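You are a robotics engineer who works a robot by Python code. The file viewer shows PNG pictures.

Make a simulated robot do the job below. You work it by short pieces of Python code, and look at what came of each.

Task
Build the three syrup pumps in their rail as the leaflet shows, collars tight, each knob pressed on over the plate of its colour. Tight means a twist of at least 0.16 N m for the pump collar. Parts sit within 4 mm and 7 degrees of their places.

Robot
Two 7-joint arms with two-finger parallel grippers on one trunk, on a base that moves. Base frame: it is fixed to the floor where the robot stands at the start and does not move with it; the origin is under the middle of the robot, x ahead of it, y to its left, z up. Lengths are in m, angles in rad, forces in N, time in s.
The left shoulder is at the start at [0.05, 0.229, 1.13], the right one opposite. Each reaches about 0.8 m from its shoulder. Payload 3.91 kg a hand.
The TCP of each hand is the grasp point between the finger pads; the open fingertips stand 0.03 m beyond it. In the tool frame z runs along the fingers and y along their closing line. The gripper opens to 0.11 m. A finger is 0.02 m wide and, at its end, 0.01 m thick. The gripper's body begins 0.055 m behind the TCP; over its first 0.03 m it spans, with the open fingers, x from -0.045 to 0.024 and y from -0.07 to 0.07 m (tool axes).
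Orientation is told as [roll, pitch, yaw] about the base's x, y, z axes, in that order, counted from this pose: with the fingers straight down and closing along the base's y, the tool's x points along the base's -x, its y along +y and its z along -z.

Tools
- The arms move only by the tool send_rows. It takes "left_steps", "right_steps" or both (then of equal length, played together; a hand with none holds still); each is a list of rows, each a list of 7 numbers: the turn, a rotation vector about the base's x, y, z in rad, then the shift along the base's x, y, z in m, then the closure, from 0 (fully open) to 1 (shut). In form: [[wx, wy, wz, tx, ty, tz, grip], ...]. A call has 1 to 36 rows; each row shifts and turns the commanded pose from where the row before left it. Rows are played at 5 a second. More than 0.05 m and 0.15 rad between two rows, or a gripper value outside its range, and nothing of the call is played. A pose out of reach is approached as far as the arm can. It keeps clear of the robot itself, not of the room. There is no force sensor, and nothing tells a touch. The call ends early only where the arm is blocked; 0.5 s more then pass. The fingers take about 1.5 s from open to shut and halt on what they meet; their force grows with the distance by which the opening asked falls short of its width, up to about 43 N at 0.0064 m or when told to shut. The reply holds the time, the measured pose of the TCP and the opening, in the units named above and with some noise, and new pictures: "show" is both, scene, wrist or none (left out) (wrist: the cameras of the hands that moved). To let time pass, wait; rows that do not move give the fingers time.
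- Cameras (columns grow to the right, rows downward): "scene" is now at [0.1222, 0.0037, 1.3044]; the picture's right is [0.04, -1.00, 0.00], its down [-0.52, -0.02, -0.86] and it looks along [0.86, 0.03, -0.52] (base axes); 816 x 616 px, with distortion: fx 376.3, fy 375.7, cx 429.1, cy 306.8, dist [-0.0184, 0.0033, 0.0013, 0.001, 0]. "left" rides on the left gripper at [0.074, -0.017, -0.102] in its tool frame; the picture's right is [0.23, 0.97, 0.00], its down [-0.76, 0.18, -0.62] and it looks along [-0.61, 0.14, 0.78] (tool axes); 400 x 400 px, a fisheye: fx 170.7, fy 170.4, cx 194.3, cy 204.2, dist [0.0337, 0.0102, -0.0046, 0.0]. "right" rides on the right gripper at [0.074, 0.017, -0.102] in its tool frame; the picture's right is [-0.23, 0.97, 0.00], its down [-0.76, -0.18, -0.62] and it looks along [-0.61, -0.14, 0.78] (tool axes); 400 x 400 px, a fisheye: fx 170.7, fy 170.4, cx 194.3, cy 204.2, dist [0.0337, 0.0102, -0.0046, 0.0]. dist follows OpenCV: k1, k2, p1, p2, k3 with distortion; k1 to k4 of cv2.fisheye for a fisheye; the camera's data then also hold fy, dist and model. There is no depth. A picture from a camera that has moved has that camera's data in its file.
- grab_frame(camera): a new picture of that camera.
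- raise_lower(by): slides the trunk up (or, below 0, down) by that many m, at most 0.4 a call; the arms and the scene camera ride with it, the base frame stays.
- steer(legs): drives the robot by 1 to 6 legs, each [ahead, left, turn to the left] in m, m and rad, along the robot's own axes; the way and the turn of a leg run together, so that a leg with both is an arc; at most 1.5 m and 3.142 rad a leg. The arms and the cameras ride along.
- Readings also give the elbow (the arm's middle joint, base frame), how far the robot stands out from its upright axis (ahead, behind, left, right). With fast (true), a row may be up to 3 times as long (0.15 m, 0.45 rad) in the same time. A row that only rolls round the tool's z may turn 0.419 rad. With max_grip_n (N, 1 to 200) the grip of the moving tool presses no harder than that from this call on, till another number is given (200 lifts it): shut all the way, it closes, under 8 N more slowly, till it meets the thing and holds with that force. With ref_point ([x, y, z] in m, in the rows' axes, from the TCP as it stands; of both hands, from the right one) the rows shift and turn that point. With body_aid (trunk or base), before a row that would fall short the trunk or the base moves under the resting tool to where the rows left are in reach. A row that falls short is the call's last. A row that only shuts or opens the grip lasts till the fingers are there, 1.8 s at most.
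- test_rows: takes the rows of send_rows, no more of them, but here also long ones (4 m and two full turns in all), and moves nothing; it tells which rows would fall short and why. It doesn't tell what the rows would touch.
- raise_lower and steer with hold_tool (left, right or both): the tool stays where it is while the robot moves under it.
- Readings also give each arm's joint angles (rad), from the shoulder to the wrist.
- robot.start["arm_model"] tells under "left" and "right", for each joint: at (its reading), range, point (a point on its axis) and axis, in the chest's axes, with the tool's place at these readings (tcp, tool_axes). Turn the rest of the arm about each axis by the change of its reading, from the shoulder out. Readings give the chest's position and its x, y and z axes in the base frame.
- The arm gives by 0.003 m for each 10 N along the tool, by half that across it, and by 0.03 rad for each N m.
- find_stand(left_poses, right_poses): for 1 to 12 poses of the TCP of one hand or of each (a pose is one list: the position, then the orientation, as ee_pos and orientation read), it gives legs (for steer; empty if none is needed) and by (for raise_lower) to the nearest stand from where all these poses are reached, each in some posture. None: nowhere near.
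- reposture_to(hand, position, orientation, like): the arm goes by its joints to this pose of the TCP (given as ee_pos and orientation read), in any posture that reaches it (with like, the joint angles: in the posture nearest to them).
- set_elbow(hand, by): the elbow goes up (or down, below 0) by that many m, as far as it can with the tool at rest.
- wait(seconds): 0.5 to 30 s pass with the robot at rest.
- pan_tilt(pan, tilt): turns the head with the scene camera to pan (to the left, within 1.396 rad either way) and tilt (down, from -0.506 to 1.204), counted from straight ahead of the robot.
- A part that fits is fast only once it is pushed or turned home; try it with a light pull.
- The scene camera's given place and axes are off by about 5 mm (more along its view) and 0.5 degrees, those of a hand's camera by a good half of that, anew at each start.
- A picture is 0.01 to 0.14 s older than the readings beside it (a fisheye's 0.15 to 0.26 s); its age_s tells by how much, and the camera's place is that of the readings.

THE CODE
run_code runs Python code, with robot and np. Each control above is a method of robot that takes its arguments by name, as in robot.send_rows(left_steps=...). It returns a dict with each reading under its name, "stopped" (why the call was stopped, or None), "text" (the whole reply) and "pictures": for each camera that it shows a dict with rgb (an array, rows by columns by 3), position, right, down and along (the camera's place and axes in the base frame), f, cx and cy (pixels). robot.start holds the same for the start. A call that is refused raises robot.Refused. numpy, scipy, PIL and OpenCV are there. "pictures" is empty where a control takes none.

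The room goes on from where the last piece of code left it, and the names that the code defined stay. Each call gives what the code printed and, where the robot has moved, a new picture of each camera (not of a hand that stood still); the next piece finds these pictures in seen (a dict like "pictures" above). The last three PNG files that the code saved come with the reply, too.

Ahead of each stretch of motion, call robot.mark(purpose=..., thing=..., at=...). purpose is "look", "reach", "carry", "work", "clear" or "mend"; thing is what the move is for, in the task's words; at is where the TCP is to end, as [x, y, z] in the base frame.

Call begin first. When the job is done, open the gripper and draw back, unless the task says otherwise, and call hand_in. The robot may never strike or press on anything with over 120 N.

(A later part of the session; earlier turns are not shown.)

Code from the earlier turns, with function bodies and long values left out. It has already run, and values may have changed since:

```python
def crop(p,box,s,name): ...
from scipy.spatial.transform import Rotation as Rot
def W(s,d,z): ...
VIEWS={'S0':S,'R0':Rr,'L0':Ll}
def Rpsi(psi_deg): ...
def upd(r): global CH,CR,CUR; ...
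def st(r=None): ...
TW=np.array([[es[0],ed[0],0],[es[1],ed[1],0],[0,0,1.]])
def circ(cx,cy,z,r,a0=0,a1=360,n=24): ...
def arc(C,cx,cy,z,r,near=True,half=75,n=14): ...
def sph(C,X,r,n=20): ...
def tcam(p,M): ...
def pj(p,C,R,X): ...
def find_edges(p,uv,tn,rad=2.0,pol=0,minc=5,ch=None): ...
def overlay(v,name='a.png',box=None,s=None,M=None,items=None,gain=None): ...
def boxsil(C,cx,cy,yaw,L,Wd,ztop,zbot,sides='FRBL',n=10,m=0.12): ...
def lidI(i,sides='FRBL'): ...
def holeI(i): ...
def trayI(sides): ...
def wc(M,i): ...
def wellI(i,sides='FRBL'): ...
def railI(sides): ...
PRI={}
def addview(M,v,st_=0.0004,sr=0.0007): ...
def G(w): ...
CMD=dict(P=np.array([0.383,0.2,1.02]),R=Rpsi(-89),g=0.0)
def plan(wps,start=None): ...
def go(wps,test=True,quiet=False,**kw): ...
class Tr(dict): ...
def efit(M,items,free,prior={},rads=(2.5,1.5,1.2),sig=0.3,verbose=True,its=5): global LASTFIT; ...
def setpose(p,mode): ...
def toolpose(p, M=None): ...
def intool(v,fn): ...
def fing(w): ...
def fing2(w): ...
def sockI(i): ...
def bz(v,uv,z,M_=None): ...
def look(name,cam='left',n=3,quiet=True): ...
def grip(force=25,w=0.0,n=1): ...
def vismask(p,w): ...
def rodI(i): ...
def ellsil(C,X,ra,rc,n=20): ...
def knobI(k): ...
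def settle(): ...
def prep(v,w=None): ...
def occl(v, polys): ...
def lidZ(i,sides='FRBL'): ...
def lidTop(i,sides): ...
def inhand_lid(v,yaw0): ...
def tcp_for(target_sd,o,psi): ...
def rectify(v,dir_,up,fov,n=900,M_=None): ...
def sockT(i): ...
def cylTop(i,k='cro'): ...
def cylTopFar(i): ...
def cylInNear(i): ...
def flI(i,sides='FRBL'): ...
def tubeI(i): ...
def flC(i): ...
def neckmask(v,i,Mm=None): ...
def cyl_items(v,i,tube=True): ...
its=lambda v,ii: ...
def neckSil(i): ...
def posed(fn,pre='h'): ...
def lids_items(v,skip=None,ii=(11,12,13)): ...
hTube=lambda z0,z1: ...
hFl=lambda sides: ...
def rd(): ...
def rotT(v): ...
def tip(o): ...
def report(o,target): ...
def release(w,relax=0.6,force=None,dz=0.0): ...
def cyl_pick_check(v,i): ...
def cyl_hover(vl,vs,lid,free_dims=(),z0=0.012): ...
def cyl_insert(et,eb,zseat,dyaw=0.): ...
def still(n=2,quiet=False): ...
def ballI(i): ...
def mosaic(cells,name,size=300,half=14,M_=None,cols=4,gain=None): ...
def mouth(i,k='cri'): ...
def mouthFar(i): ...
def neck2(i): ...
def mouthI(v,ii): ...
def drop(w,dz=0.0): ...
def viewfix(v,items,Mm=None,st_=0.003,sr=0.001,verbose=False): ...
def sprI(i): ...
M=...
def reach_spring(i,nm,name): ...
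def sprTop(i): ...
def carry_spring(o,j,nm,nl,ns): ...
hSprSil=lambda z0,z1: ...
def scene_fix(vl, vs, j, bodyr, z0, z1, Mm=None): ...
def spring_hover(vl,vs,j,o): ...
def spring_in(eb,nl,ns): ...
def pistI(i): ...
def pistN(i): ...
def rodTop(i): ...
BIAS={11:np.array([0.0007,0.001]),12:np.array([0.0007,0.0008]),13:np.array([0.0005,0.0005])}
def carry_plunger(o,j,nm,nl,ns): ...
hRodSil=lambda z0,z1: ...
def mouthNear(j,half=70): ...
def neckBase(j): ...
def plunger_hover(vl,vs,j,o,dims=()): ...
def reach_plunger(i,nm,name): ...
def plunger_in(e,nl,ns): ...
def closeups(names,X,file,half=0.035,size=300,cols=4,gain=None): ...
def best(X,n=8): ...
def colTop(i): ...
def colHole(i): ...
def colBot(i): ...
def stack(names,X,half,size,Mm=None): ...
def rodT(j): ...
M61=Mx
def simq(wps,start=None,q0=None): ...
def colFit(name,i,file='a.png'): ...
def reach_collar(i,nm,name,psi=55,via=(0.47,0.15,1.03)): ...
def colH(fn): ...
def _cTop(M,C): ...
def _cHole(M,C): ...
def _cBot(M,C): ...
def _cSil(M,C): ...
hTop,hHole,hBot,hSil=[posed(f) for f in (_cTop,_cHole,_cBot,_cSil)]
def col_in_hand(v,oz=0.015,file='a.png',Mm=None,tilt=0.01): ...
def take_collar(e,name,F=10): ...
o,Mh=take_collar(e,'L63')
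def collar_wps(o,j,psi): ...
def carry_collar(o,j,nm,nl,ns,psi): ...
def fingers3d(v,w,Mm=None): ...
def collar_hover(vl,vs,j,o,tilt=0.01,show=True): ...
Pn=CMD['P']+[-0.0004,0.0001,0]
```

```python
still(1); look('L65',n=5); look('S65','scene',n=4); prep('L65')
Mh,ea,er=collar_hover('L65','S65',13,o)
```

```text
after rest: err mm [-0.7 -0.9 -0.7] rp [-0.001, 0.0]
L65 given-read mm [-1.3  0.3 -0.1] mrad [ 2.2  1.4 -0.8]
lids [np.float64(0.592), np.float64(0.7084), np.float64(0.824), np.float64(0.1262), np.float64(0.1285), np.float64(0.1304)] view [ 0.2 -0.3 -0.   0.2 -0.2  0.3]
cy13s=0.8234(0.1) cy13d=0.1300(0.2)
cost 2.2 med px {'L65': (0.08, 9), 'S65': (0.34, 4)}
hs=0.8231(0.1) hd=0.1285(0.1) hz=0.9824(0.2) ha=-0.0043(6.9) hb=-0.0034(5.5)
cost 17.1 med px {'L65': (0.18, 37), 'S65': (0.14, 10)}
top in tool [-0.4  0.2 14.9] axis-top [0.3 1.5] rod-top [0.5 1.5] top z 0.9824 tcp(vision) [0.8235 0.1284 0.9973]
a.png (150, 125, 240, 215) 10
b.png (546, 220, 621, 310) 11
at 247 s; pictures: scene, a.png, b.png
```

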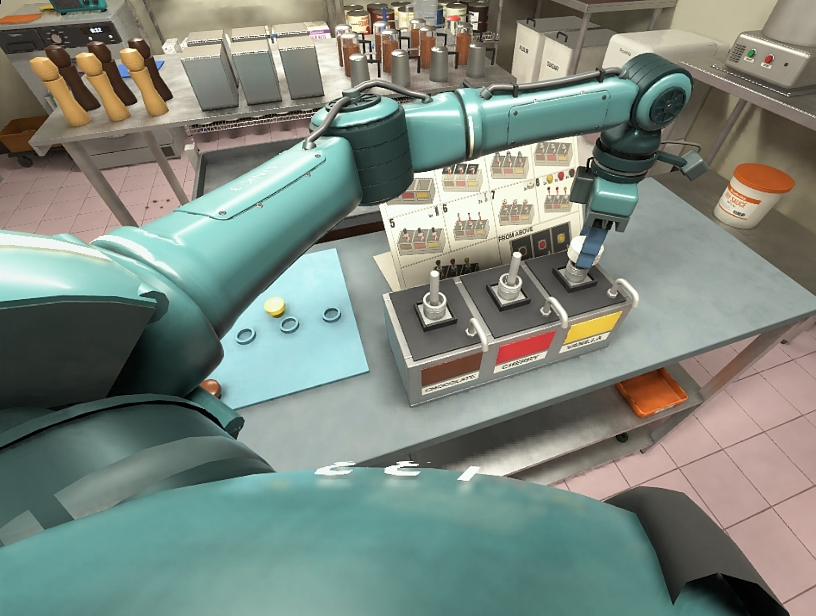

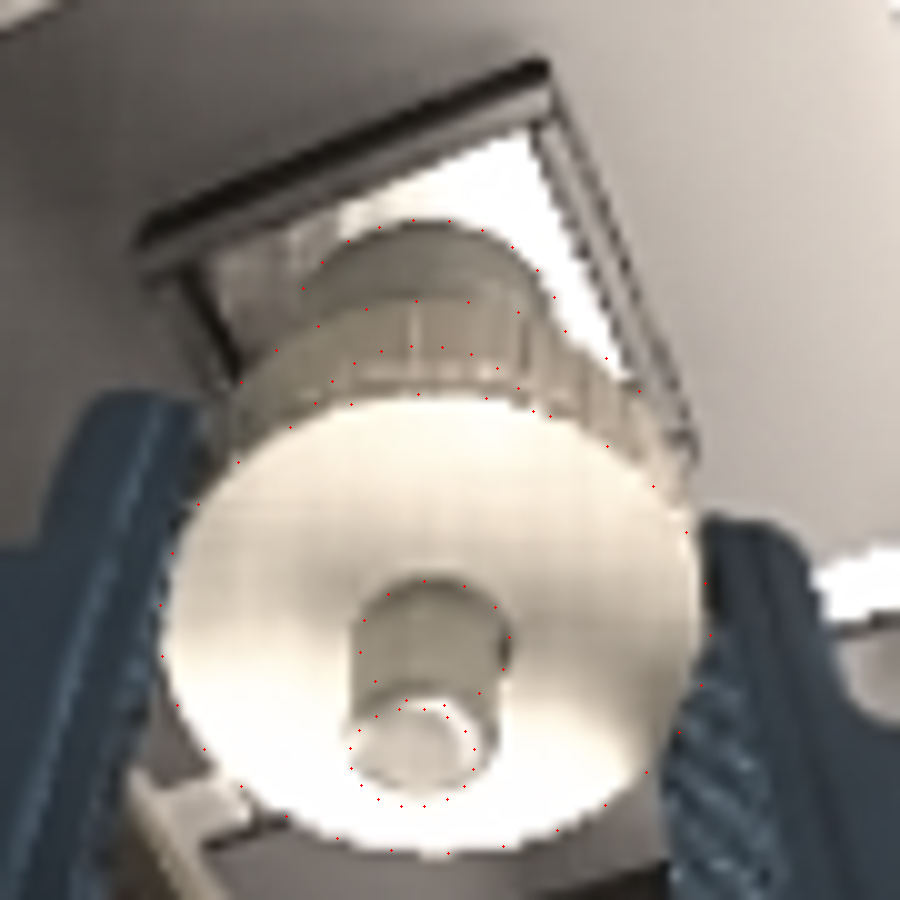

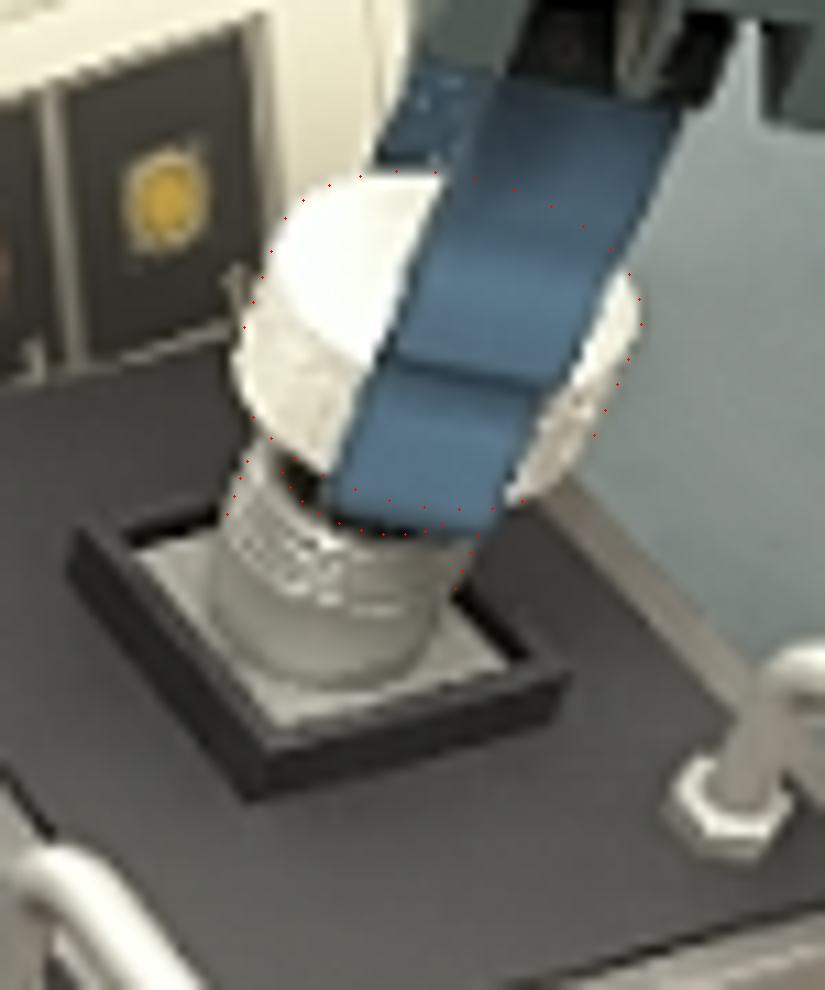

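```python
def hand_by_vision(vl,j=None,o=(0,0,0.015),quiet=False):
    Mx=dict(M); P,R=toolpose(VIEWS[vl])
    body=np.r_[circ(P[0],P[1],P[2]-o[2],0.0235)[0],circ(P[0],P[1],P[2]-o[2]-0.0195,0.0235)[0]]; ml=occl(vl,[body])
    fv=addview(Mx,vl,0.0012,0.003); Mx=efit(Mx,lids_items(vl,ml),fv,PRI,rads=(2.5,1.2),verbose=False)
    P,R=toolpose(VIEWS[vl],Mx); c=VIEWS[vl]['cmd']; dr=Rot.from_matrix(R@(TW.T@c['R']).T).as_rotvec()
    if not quiet: print(vl,'vision-cmd mm',((P-c['P'])*1e3).round(1),'mrad',(dr*1e3).round(1),'n',sum((w>0.2).sum() for _,w in LASTFIT[3]))
    return Mx,P,R
for v in ('L64','L65'): hand_by_vision(v)
Pn=CMD['P']+[0.0003,0.001,0]
go([dict(P=Pn+[0,0,-0.008],v=0.006,b=0.002),dict(P=(Pn[0],Pn[1],0.9745),v=0.004)]); still(1)
look('L66',n=5); look('S66','scene',n=4); prep('L66')
hand_by_vision('L66'); Mh,ea,er=collar_hover('L66','S66',13,o)
```

```text
L64 vision-cmd mm [-0.1 -0.3  0. ] mrad [ 2.5 -1.  -6.9] n 45
L65 vision-cmd mm [-0.4 -1.4 -0.7] mrad [ 1.  -1.1 -7.3] n 37
rows 6 cmd [0.8242 0.1305 0.9745] err mm [-0.2  1.   1.2]
t 248.3 stop None tcp [0.824  0.1315 0.9757] rp [-0.005  0.   ] psi 54.61 w 0.0442 q [ 1.48  0.2  -1.41  1.02  1.41 -1.64  2.63] elb [0.52 0.14 1.15] chest [ 0.1911 -0.1605  1.1718]
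after rest: err mm [-0.2  1.   1.2] rp [-0.003, 0.0]
L66 given-read mm [-0.2  1.8 -0.7] mrad [ 3.  -0.7 -2.2]
L66 vision-cmd mm [ 0.1 -0.1  0.9] mrad [ 1.6 -1.2 -4.5] n 40
lids [np.float64(0.5919), np.float64(0.7084), np.float64(0.824), np.float64(0.1264), np.float64(0.1285), np.float64(0.1302)] view [ 0.4 -0.9 -0.2 -0.2  0.3  1.5]
cy13s=0.8236(0.5) cy13d=0.1291(0.5)
cost 0.0 med px {}
hs=0.8241(0.1) hd=0.1307(0.1) hz=0.9604(0.2) ha=0.0016(7.4) hb=-0.0022(6.2)
cost 22.3 med px {'L66': (0.26, 32), 'S66': (0.15, 9)}
top in tool [-0.3  0.  15. ] axis-top [-0.4 -1.7] rod-top [-0.3 -1.7] top z 0.9604 tcp(vision) [0.8243 0.1305 0.9755]
a.png (150, 125, 240, 215) 10
b.png (543, 226, 618, 316) 11
at 249 s; pictures: scene, left, a.png, b.png
```

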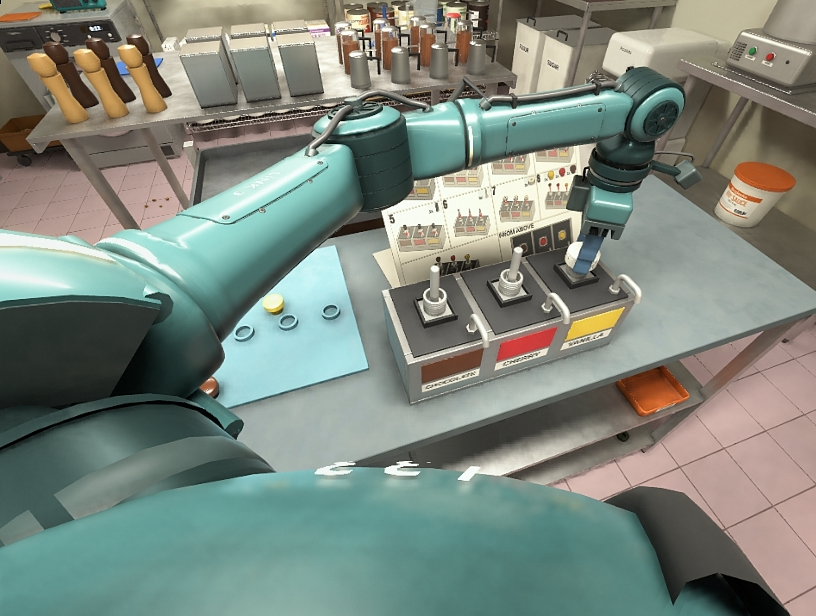

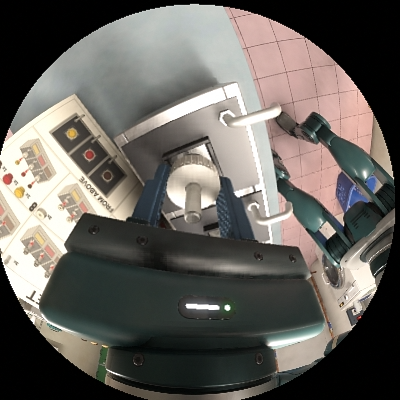

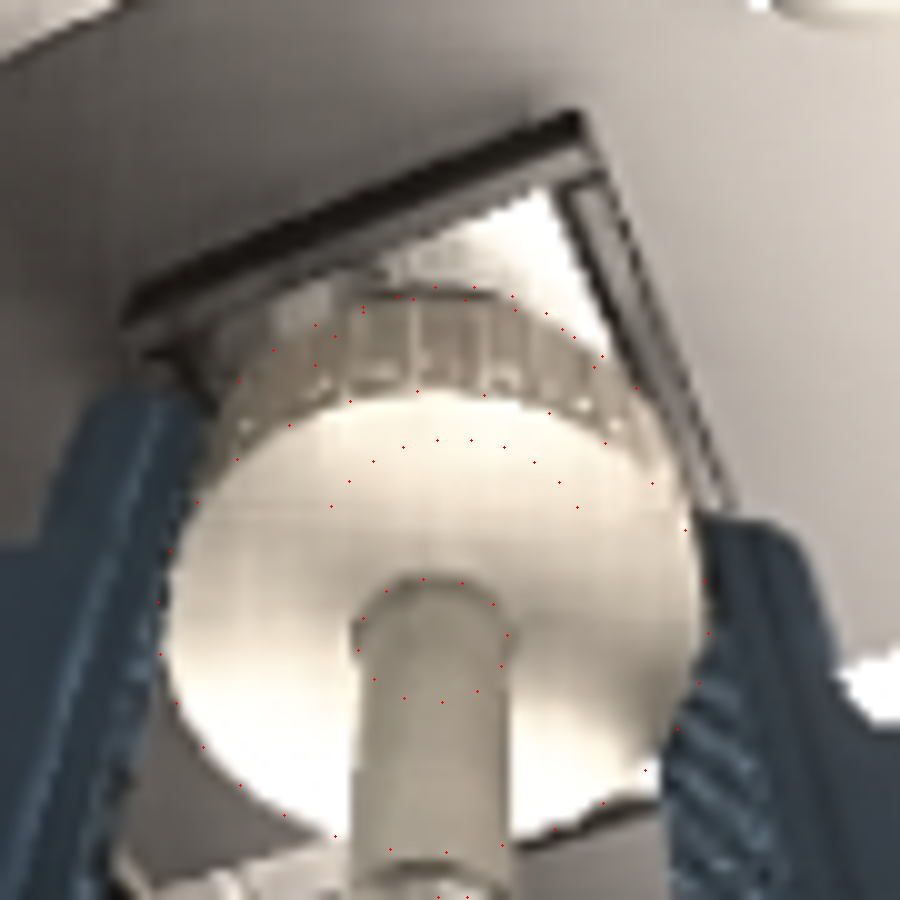

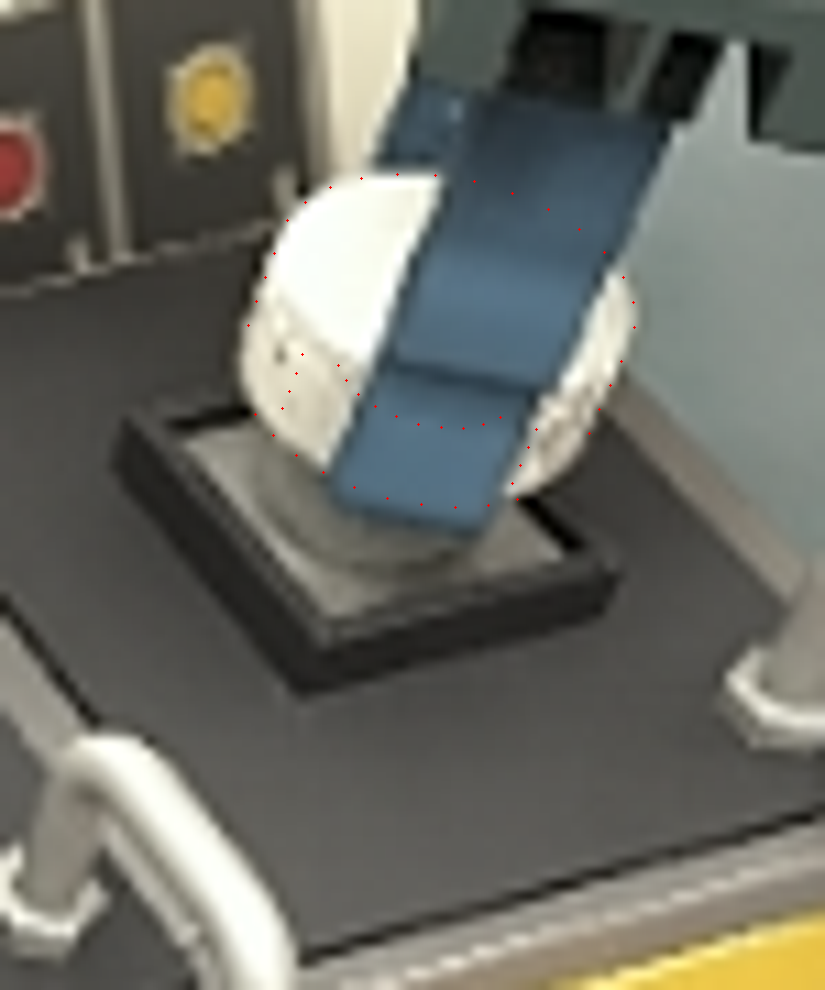

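```python
Pn=CMD['P']+[-0.0005,-0.0008,-0.003]
go([dict(P=Pn,v=0.002)]); still(1)
look('L67',n=5); look('S67','scene',n=4); prep('L67')
hand_by_vision('L67'); Mh,ea,er=collar_hover('L67','S67',13,o)
```

```text
rows 2 cmd [0.8237 0.1297 0.9715] err mm [0.2 1.7 4.2]
t 249.1 stop None tcp [0.824  0.1314 0.9757] rp [-0.005  0.   ] psi 54.61 w 0.0442 q [ 1.48  0.2  -1.41  1.02  1.41 -1.64  2.63] elb [0.52 0.14 1.15] chest [ 0.1909 -0.1604  1.1718]
after rest: err mm [0.2 1.7 4.2] rp [-0.005, 0.0]
L67 given-read mm [-0.3  1.7 -0.6] mrad [ 2.1 -0.5 -2.6]
L67 vision-cmd mm [0.5 0.6 3.9] mrad [ 3.1 -2.4 -4.1] n 39
lids [np.float64(0.5919), np.float64(0.7084), np.float64(0.824), np.float64(0.1264), np.float64(0.1285), np.float64(0.1302)] view [ 0.4 -0.9 -0.3 -0.2  0.2  1.6]
cy13s=0.8236(0.5) cy13d=0.1291(0.5)
cost 0.0 med px {}
hs=0.8241(0.1) hd=0.1307(0.1) hz=0.9606(0.2) ha=0.0011(7.3) hb=0.0006(6.0)
cost 23.0 med px {'L67': (0.33, 34), 'S67': (0.15, 9)}
top in tool [-0.3 -0.1 14.8] axis-top [-0.5 -1.6] rod-top [-0.3 -1.7] top z 0.9606 tcp(vision) [0.8243 0.1304 0.9754]
a.png (150, 125, 240, 215) 10
b.png (543, 226, 618, 316) 11
at 249 s; pictures: scene, a.png, b.png
```

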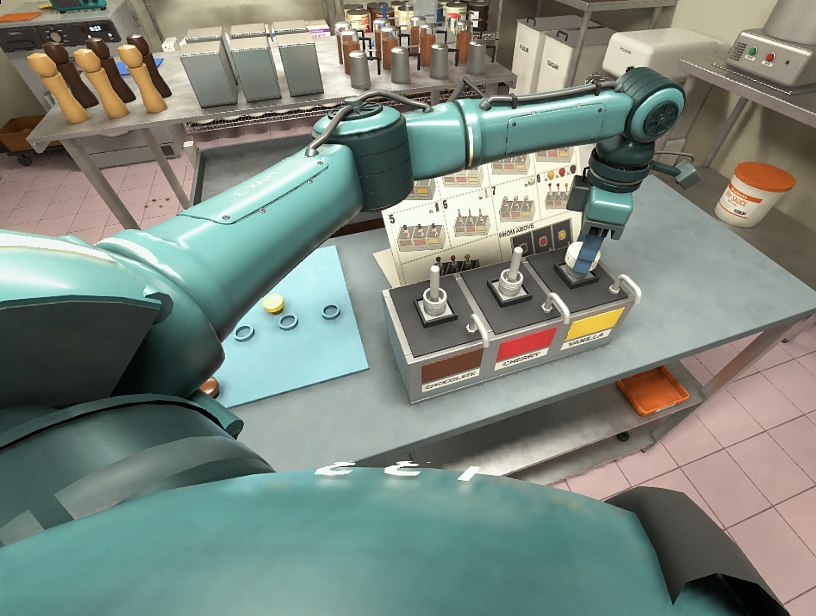

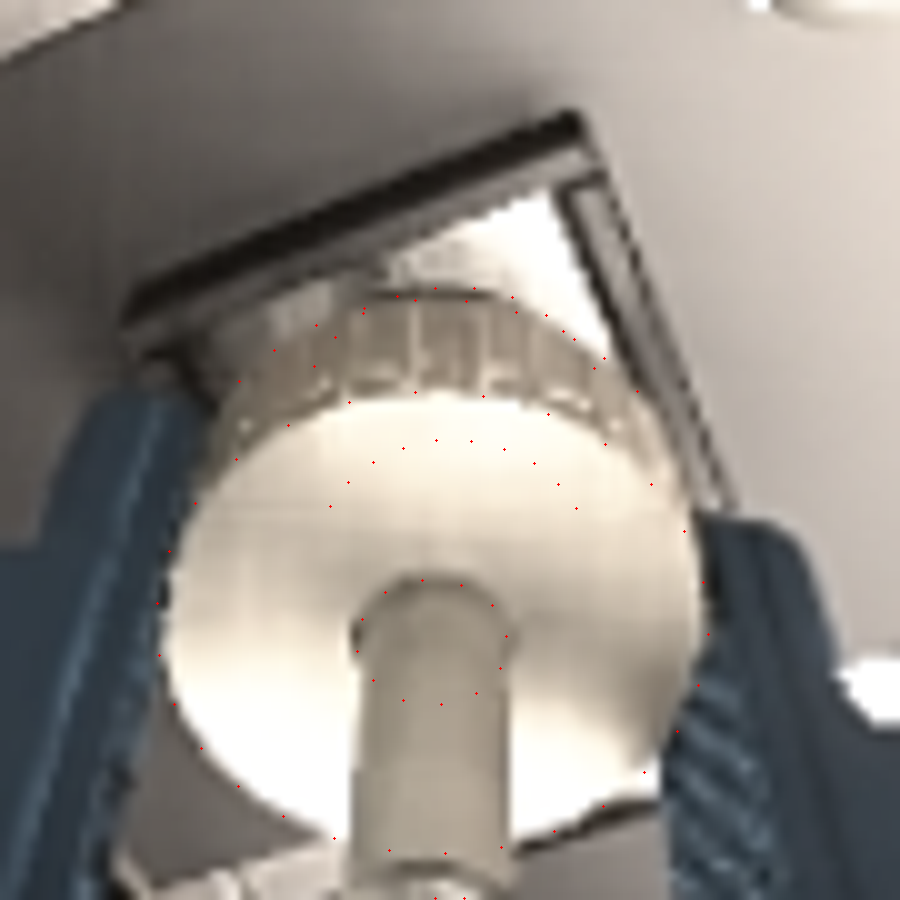

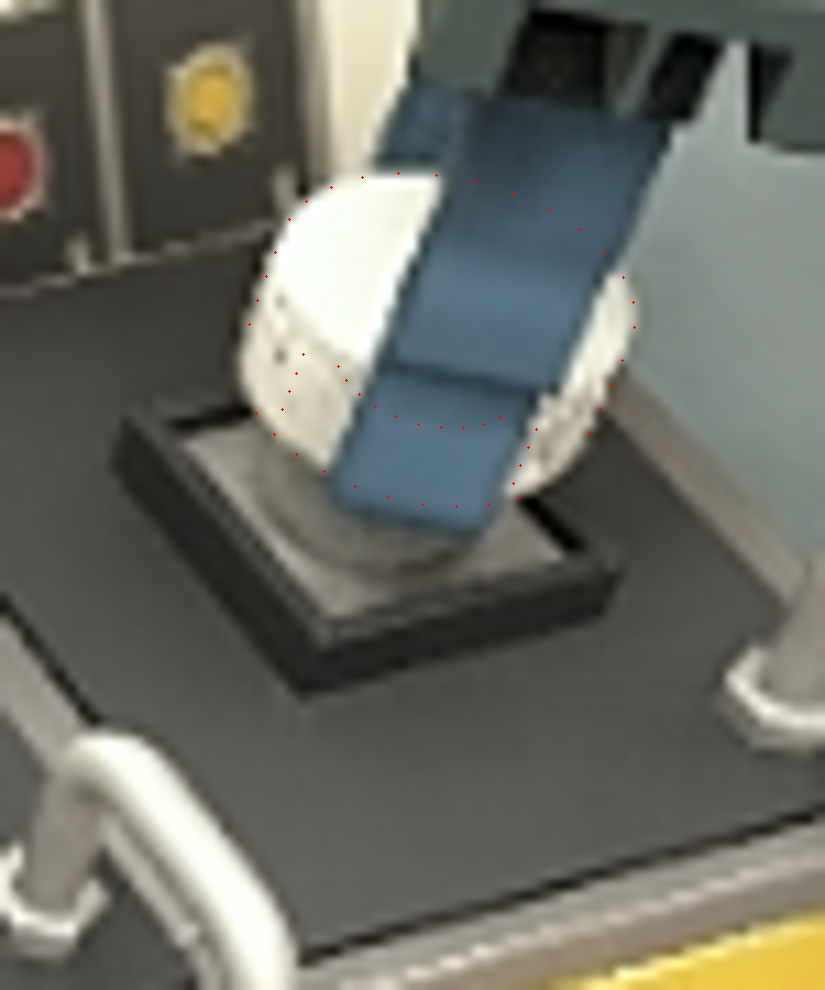

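```python
def turn(deg,dP=(0,0,0),step=0.36,w=None,ease=True,**kw):
    A=np.radians(deg); n=int(np.ceil(abs(A)/step))+1
    s_=np.ones(n); 
    if ease and n>2: s_[0]=s_[-1]=0.5
    s_/=s_.sum(); g=CMD['g'] if w is None else G(w); dP=np.array(dP,float)
    rows=[[0,0,float(A*f),*map(float,TW@dP*f),g] for f in s_]
    t=robot.test_rows(left_steps=rows); assert 'every row is in reach' in t['text'],t['text']
    r=upd(robot.send_rows(left_steps=rows,**kw)); CMD.update(P=CMD['P']+dP,R=Rot.from_rotvec([0,0,A]).as_matrix()@CMD['R'],g=g)
    if r['stopped']: print('STOPPED',r['text'])
    st(); return r
def psi_cmd(): 
    R=TW.T@CMD['R']@(TW.T@Rpsi(0)).T; return np.degrees(np.arctan2(R[1,0],R[0,0]))
def col_state(vl,vs,j,o,show=True):
    look(vl,n=5); look(vs,'scene',n=4); prep(vl)
    hand_by_vision(vl); print('psi cmd',round(psi_cmd(),2))
    return collar_hover(vl,vs,j,o,show=show)
robot.mark(purpose='work',thing='collar 1',at=W(0.8237,0.1297,0.968).tolist())
turn(-150,(0.0002,0.0002,0)); still(1)
Mh,ea,er=col_state('L68','S68',13,o)
```

```text
t 251.6 stop None tcp [0.8227 0.1293 0.9749] rp [ 0.    -0.003] psi -94.94 w 0.0442 q [ 1.5   0.2  -1.47  1.02  1.47 -1.61  0.02] elb [0.52 0.14 1.16] chest [ 0.1916 -0.1598  1.1738]
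after rest: err mm [-1.4 -0.6  3.4] rp [0.0, -0.003]
L68 given-read mm [-1.5 -0.3 -0.9] mrad [-1.2 -0.4 -0.5]
L68 vision-cmd mm [-0.5 -0.4  2.7] mrad [-0.1 -3.1  1.3] n 50
psi cmd -95.0
lids [np.float64(0.5918), np.float64(0.7083), np.float64(0.8241), np.float64(0.1264), np.float64(0.1284), np.float64(0.1302)] view [ 0.9  0.3 -0.8  0.1 -0.   0.6]
cy13s=0.8236(0.5) cy13d=0.1291(0.5)
cost 0.0 med px {}
hs=0.8237(0.2) hd=0.1297(0.1) hz=0.9594(0.3) ha=0.0046(7.7) hb=-0.0113(6.0)
cost 18.8 med px {'L68': (0.3, 33), 'S68': (0.25, 7)}
top in tool [-0.2  0.  14.7] axis-top [-0.1 -0.6] rod-top [ 0.1 -0.7] top z 0.9594 tcp(vision) [0.8235 0.1297 0.9742]
a.png (150, 125, 240, 215) 10
b.png (543, 227, 618, 317) 11
at 252 s; pictures: scene, left, a.png, b.png
```

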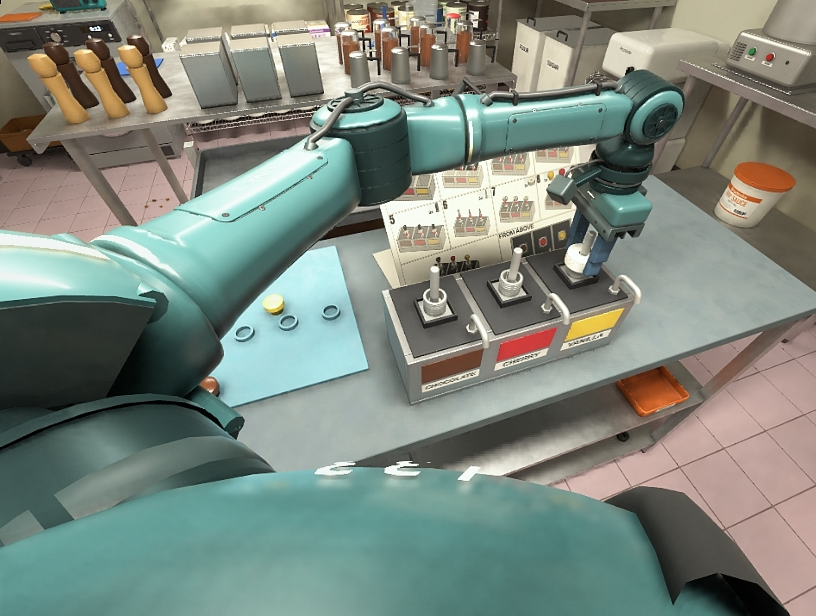

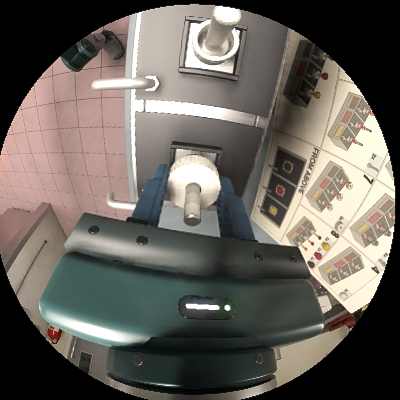

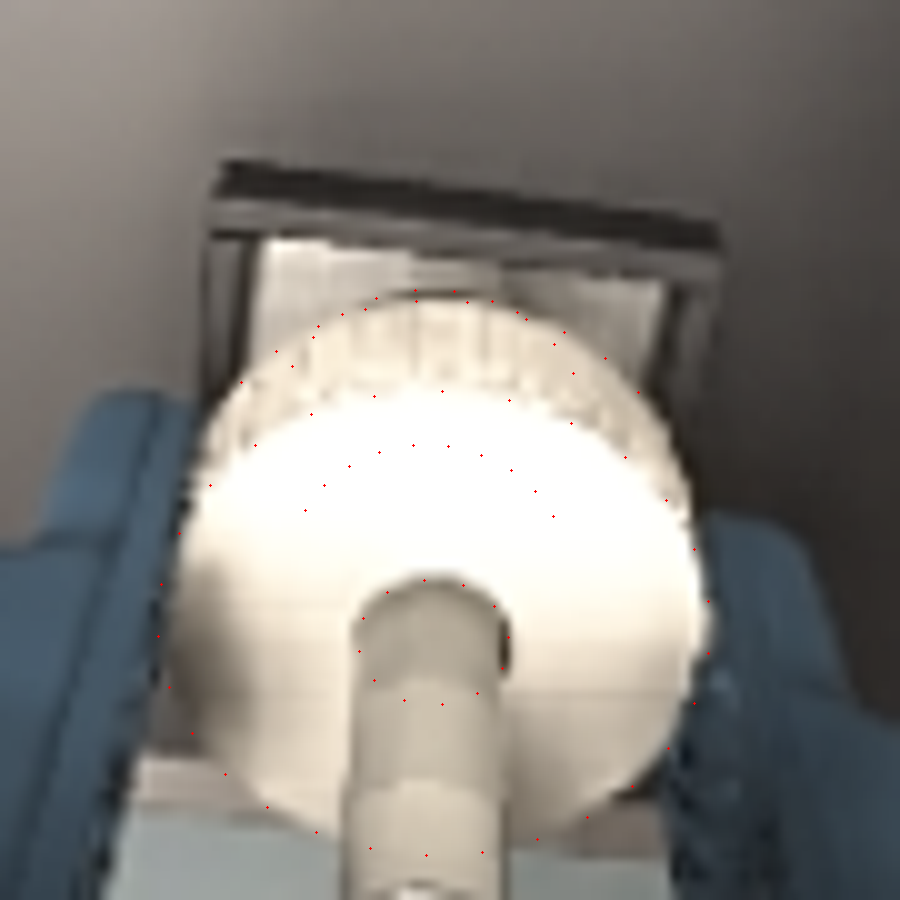

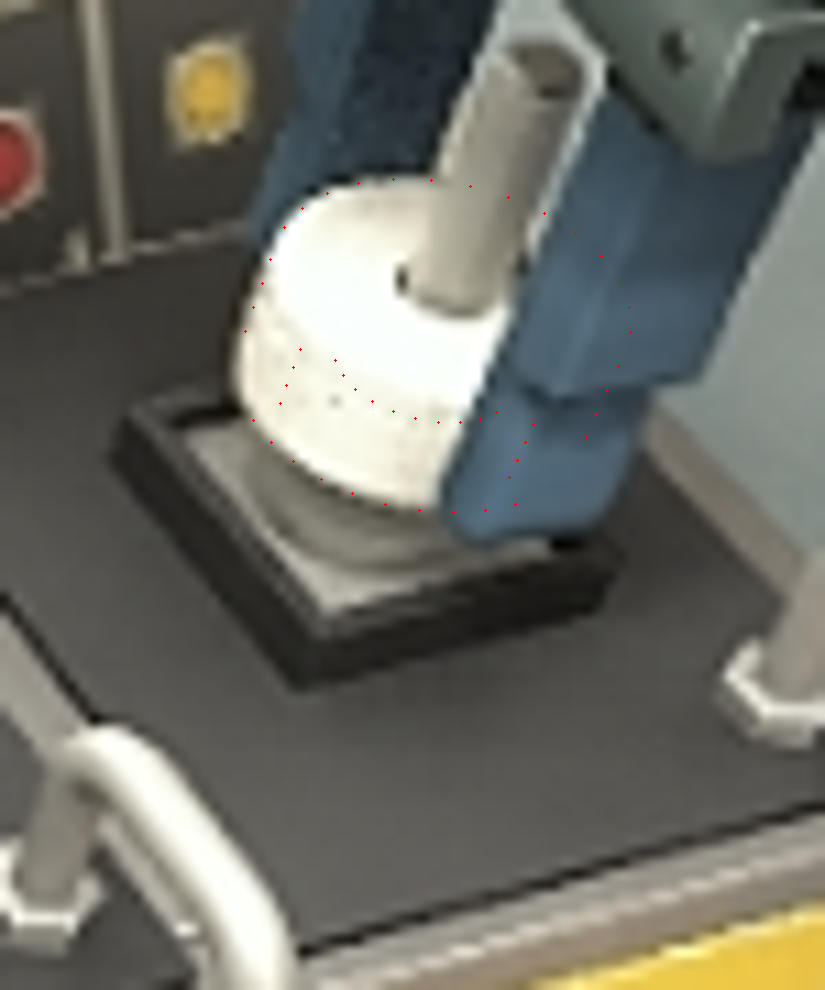

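```python
turn(-165); still(1)
Mh,ea,er=col_state('L69','S69',13,o)
```

```text
t 254.1 stop None tcp [0.8229 0.1305 0.972 ] rp [ 0.002 -0.001] psi 99.87 w 0.0442 q [ 1.52  0.21 -1.5   1.02  1.5  -1.59 -2.86] elb [0.52 0.14 1.16] chest [ 0.1916 -0.1598  1.1739]
after rest: err mm [-1.2  0.5  0.5] rp [0.001, 0.001]
L69 given-read mm [-1.   0.8 -1.5] mrad [ 0.4  0.2 -2.8]
L69 vision-cmd mm [-0.   0.   1.7] mrad [-1.3 -1.5 -1.2] n 31
psi cmd 100.0
lids [np.float64(0.5919), np.float64(0.7084), np.float64(0.824), np.float64(0.1264), np.float64(0.1284), np.float64(0.1303)] view [ 1.1 -0.2  1.2 -0.1 -0.3  1.4]
cy13s=0.8236(0.5) cy13d=0.1291(0.5)
cost 0.0 med px {}
hs=0.8237(0.1) hd=0.1300(0.1) hz=0.9587(0.1) ha=0.0023(7.8) hb=0.0005(5.8)
cost 15.6 med px {'L69': (0.31, 31), 'S69': (0.04, 8)}
top in tool [-0.3  0.  14.5] axis-top [-0. -1.] rod-top [ 0.1 -1. ] top z 0.9587 tcp(vision) [0.8239 0.1301 0.9732]
a.png (150, 125, 240, 215) 10
b.png (543, 228, 618, 318) 11
at 255 s; pictures: scene, left, a.png, b.png
```

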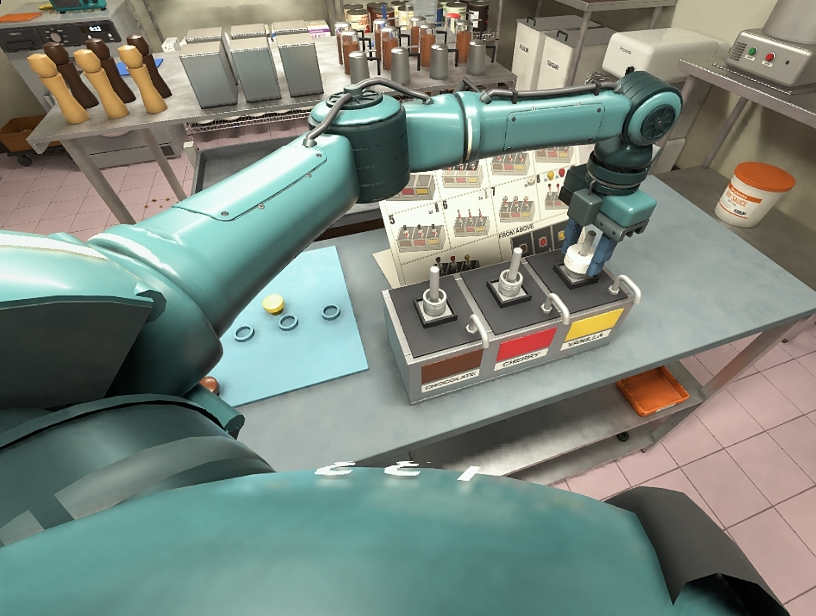

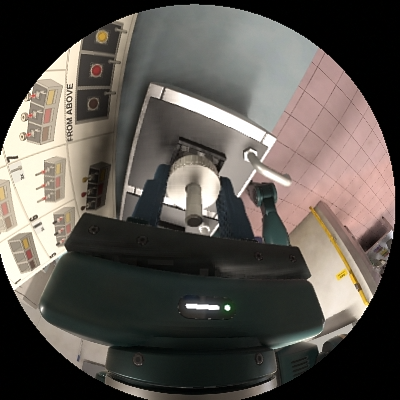

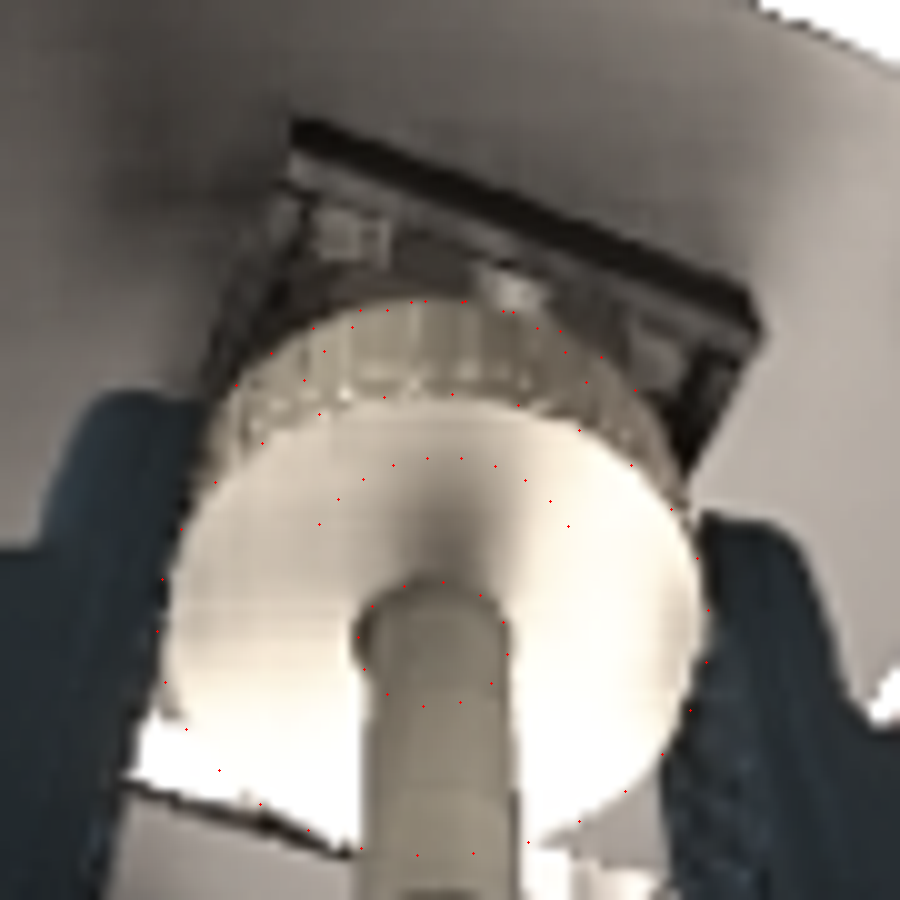

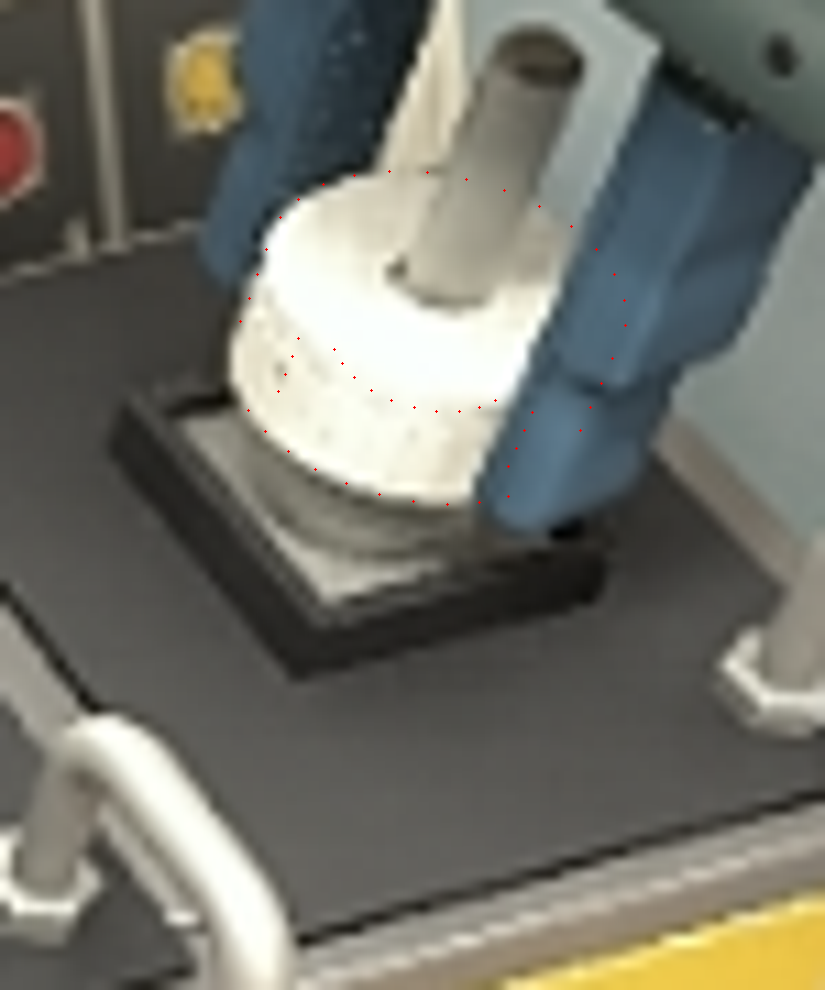

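```python
def rollrows(deg,dP,g,step=0.4):
    A=np.radians(deg); n=int(np.ceil(abs(A)/step))+1; s_=np.ones(n); s_[0]=s_[-1]=0.5; s_/=s_.sum()
    return [[0,0,float(A*f),*map(float,TW@np.array(dP,float)*f),g] for f in s_]
def stroke(back=315,fwd=315,dz=-0.0022,dP0=(0,0,0),F=10,wopen=0.055):
    go_=G(wopen)
    rows=[[0,0,0,0,0,0,go_]]+rollrows(back,dP0,go_)+[[0,0,0,0,0,0,1.0]]+rollrows(-fwd,(0,0,dz),1.0,0.36)
    t=robot.test_rows(left_steps=rows); assert 'every row is in reach' in t['text'],t['text']
    r=upd(robot.send_rows(left_steps=rows,max_grip_n=F))
    if r['stopped']: print('STOPPED',r['text']); st(); raise RuntimeError('stopped')
    CMD.update(P=CMD['P']+np.array(dP0)+[0,0,dz],R=Rot.from_rotvec([0,0,np.radians(back-fwd)]).as_matrix()@CMD['R'],g=1.0); st(); return r
robot.mark(purpose='work',thing='collar 1',at=W(0.8239,0.1299,0.9693).tolist())
stroke(); still(1)
Mh,ea,er=col_state('L70','S70',13,(o[0],0,0.013))
```

```text
t 263.8 stop None tcp [0.8234 0.129  0.9692] rp [ 0.002 -0.001] psi 99.87 w 0.0441 q [ 1.53  0.21 -1.54  1.02  1.53 -1.57 -2.86] elb [0.52 0.15 1.16] chest [ 0.1928 -0.1597  1.1699]
after rest: err mm [-0.6 -0.9  0.1] rp [0.002, -0.001]
L70 given-read mm [-1.4 -1.2 -0.5] mrad [-0.6  1.5 -2.8]
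L70 vision-cmd mm [-0.2 -0.2 -0.2] mrad [-1.1 -0.6 -0.4] n 34
psi cmd 100.0
lids [np.float64(0.5919), np.float64(0.7084), np.float64(0.8241), np.float64(0.1264), np.float64(0.1284), np.float64(0.1302)] view [ 0.4  0.9 -0.2  0.3 -0.4  1.3]
cy13s=0.8236(0.5) cy13d=0.1291(0.5)
cost 0.0 med px {}
hs=0.8242(0.1) hd=0.1300(0.1) hz=0.9565(0.1) ha=-0.0016(7.8) hb=0.0010(5.7)
cost 13.2 med px {'L70': (0.25, 29), 'S70': (0.1, 8)}
top in tool [ 0.4 -0.1 12.6] axis-top [-0.5 -1. ] rod-top [-0.4 -1. ] top z 0.9565 tcp(vision) [0.8238 0.1299 0.9691]
a.png (150, 125, 240, 215) 10
b.png (543, 227, 618, 317) 11
at 264 s; pictures: scene, left, a.png, b.png
```

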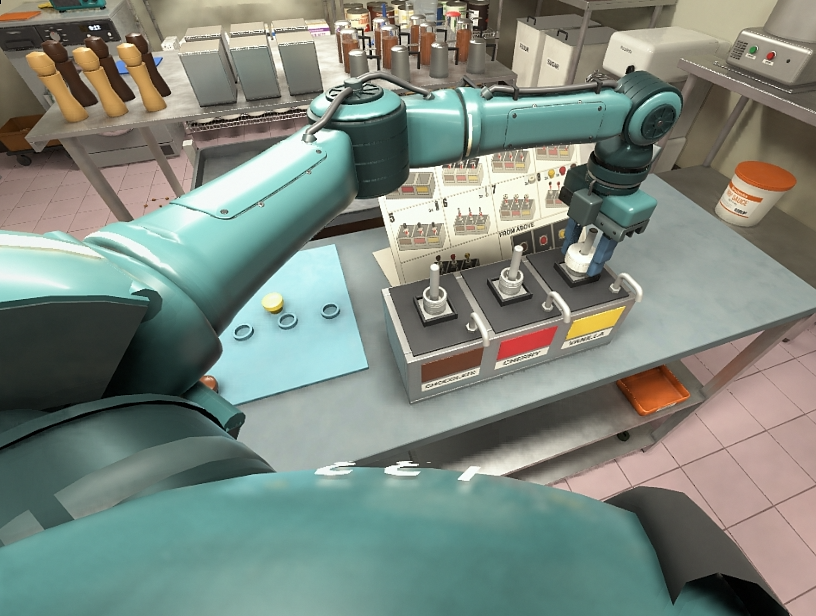

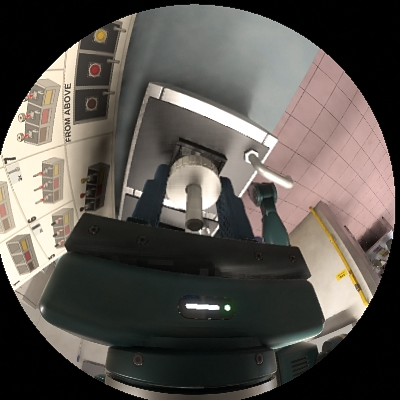

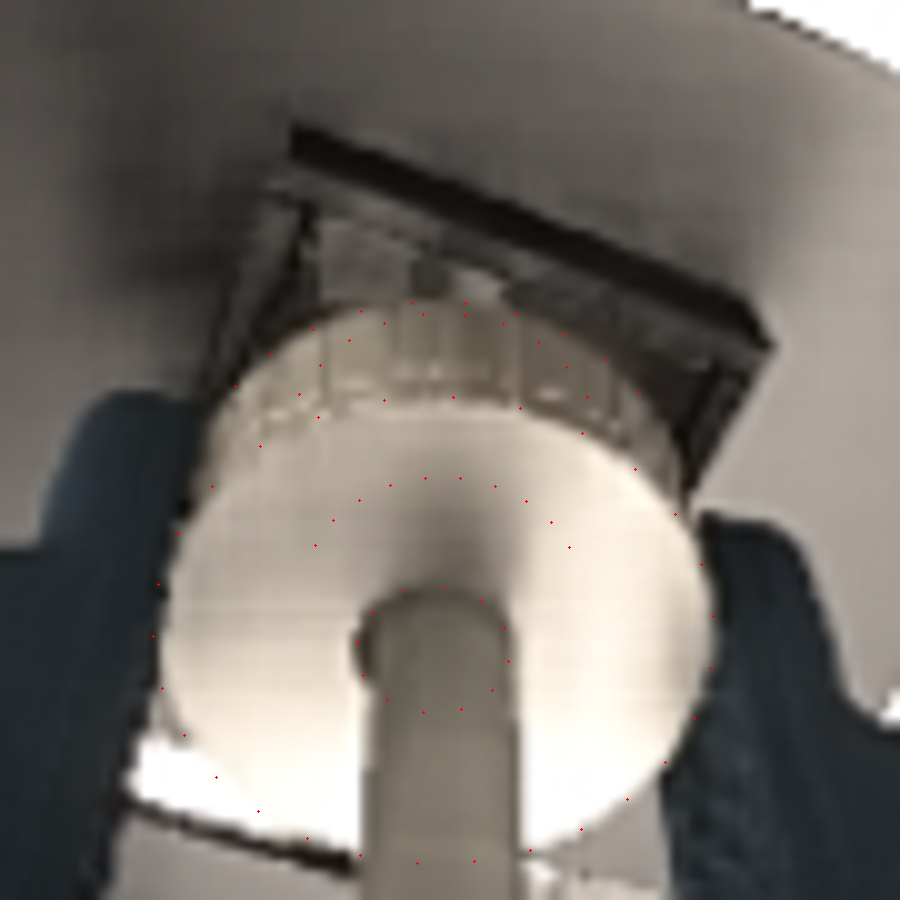

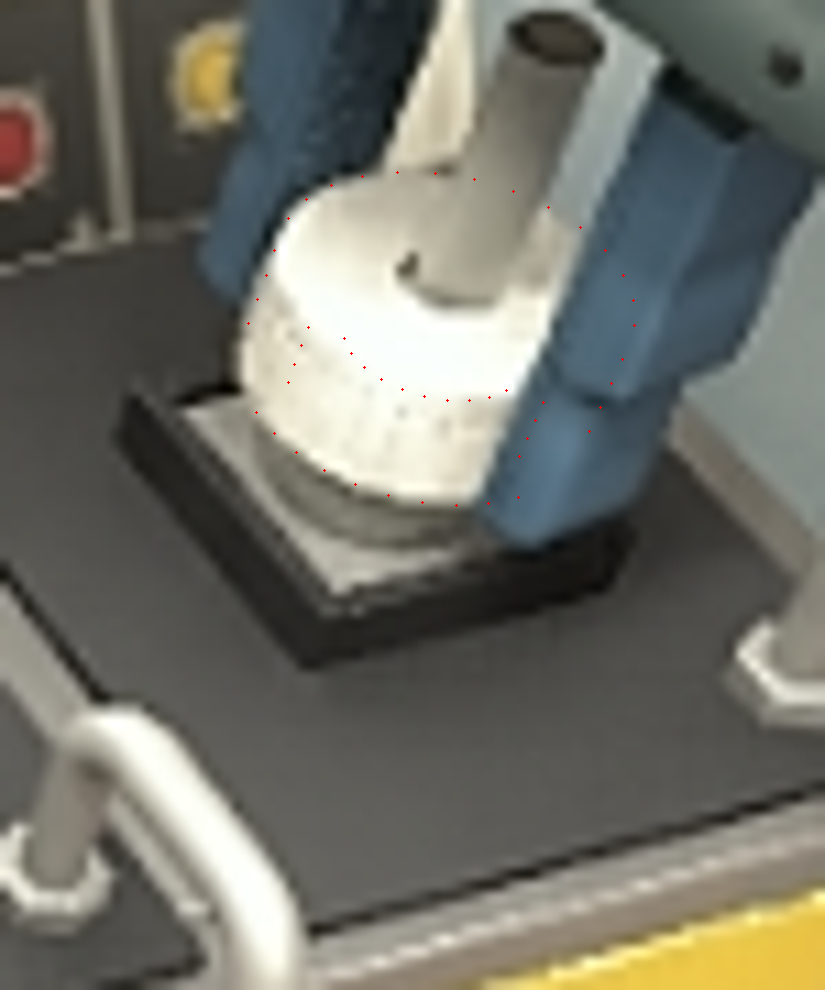

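```python
robot.mark(purpose='work',thing='collar 1',at=W(0.8239,0.1299,0.9675).tolist())
stroke(dz=-0.002); still(1)
Mh,ea,er=col_state('L71','S71',13,(o[0],0,0.0126))
```

```text
t 272.7 stop None tcp [0.8235 0.1287 0.969 ] rp [0.001 0.001] psi 99.81 w 0.0441 q [ 1.51  0.21 -1.51  1.02  1.49 -1.58 -2.86] elb [0.52 0.14 1.16] chest [ 0.1915 -0.1603  1.1762]
after rest: err mm [-0.6 -1.2  1.7] rp [0.001, 0.001]
L71 given-read mm [-1.3 -1.3 -0.5] mrad [-0.3  0.7 -2.7]
L71 vision-cmd mm [-0.1 -0.2  1.6] mrad [ 0.3 -2.   0.2] n 33
psi cmd 100.0
lids [np.float64(0.5918), np.float64(0.7084), np.float64(0.8241), np.float64(0.1264), np.float64(0.1285), np.float64(0.13)] view [ 0.5  1.1 -0.   0.3 -0.3  1. ]
cy13s=0.8236(0.5) cy13d=0.1291(0.5)
cost 0.0 med px {}
hs=0.8241(0.1) hd=0.1296(0.1) hz=0.9535(0.2) ha=0.0027(7.4) hb=-0.0104(6.0)
cost 16.4 med px {'L71': (0.21, 33), 'S71': (0.09, 9)}
top in tool [ 0.2  0.1 15.4] axis-top [-0.5 -0.6] rod-top [-0.4 -0.7] top z 0.9535 tcp(vision) [0.8239 0.1298 0.9689]
a.png (150, 125, 240, 215) 10
b.png (542, 231, 617, 321) 11
at 273 s; pictures: scene, a.png, b.png
```

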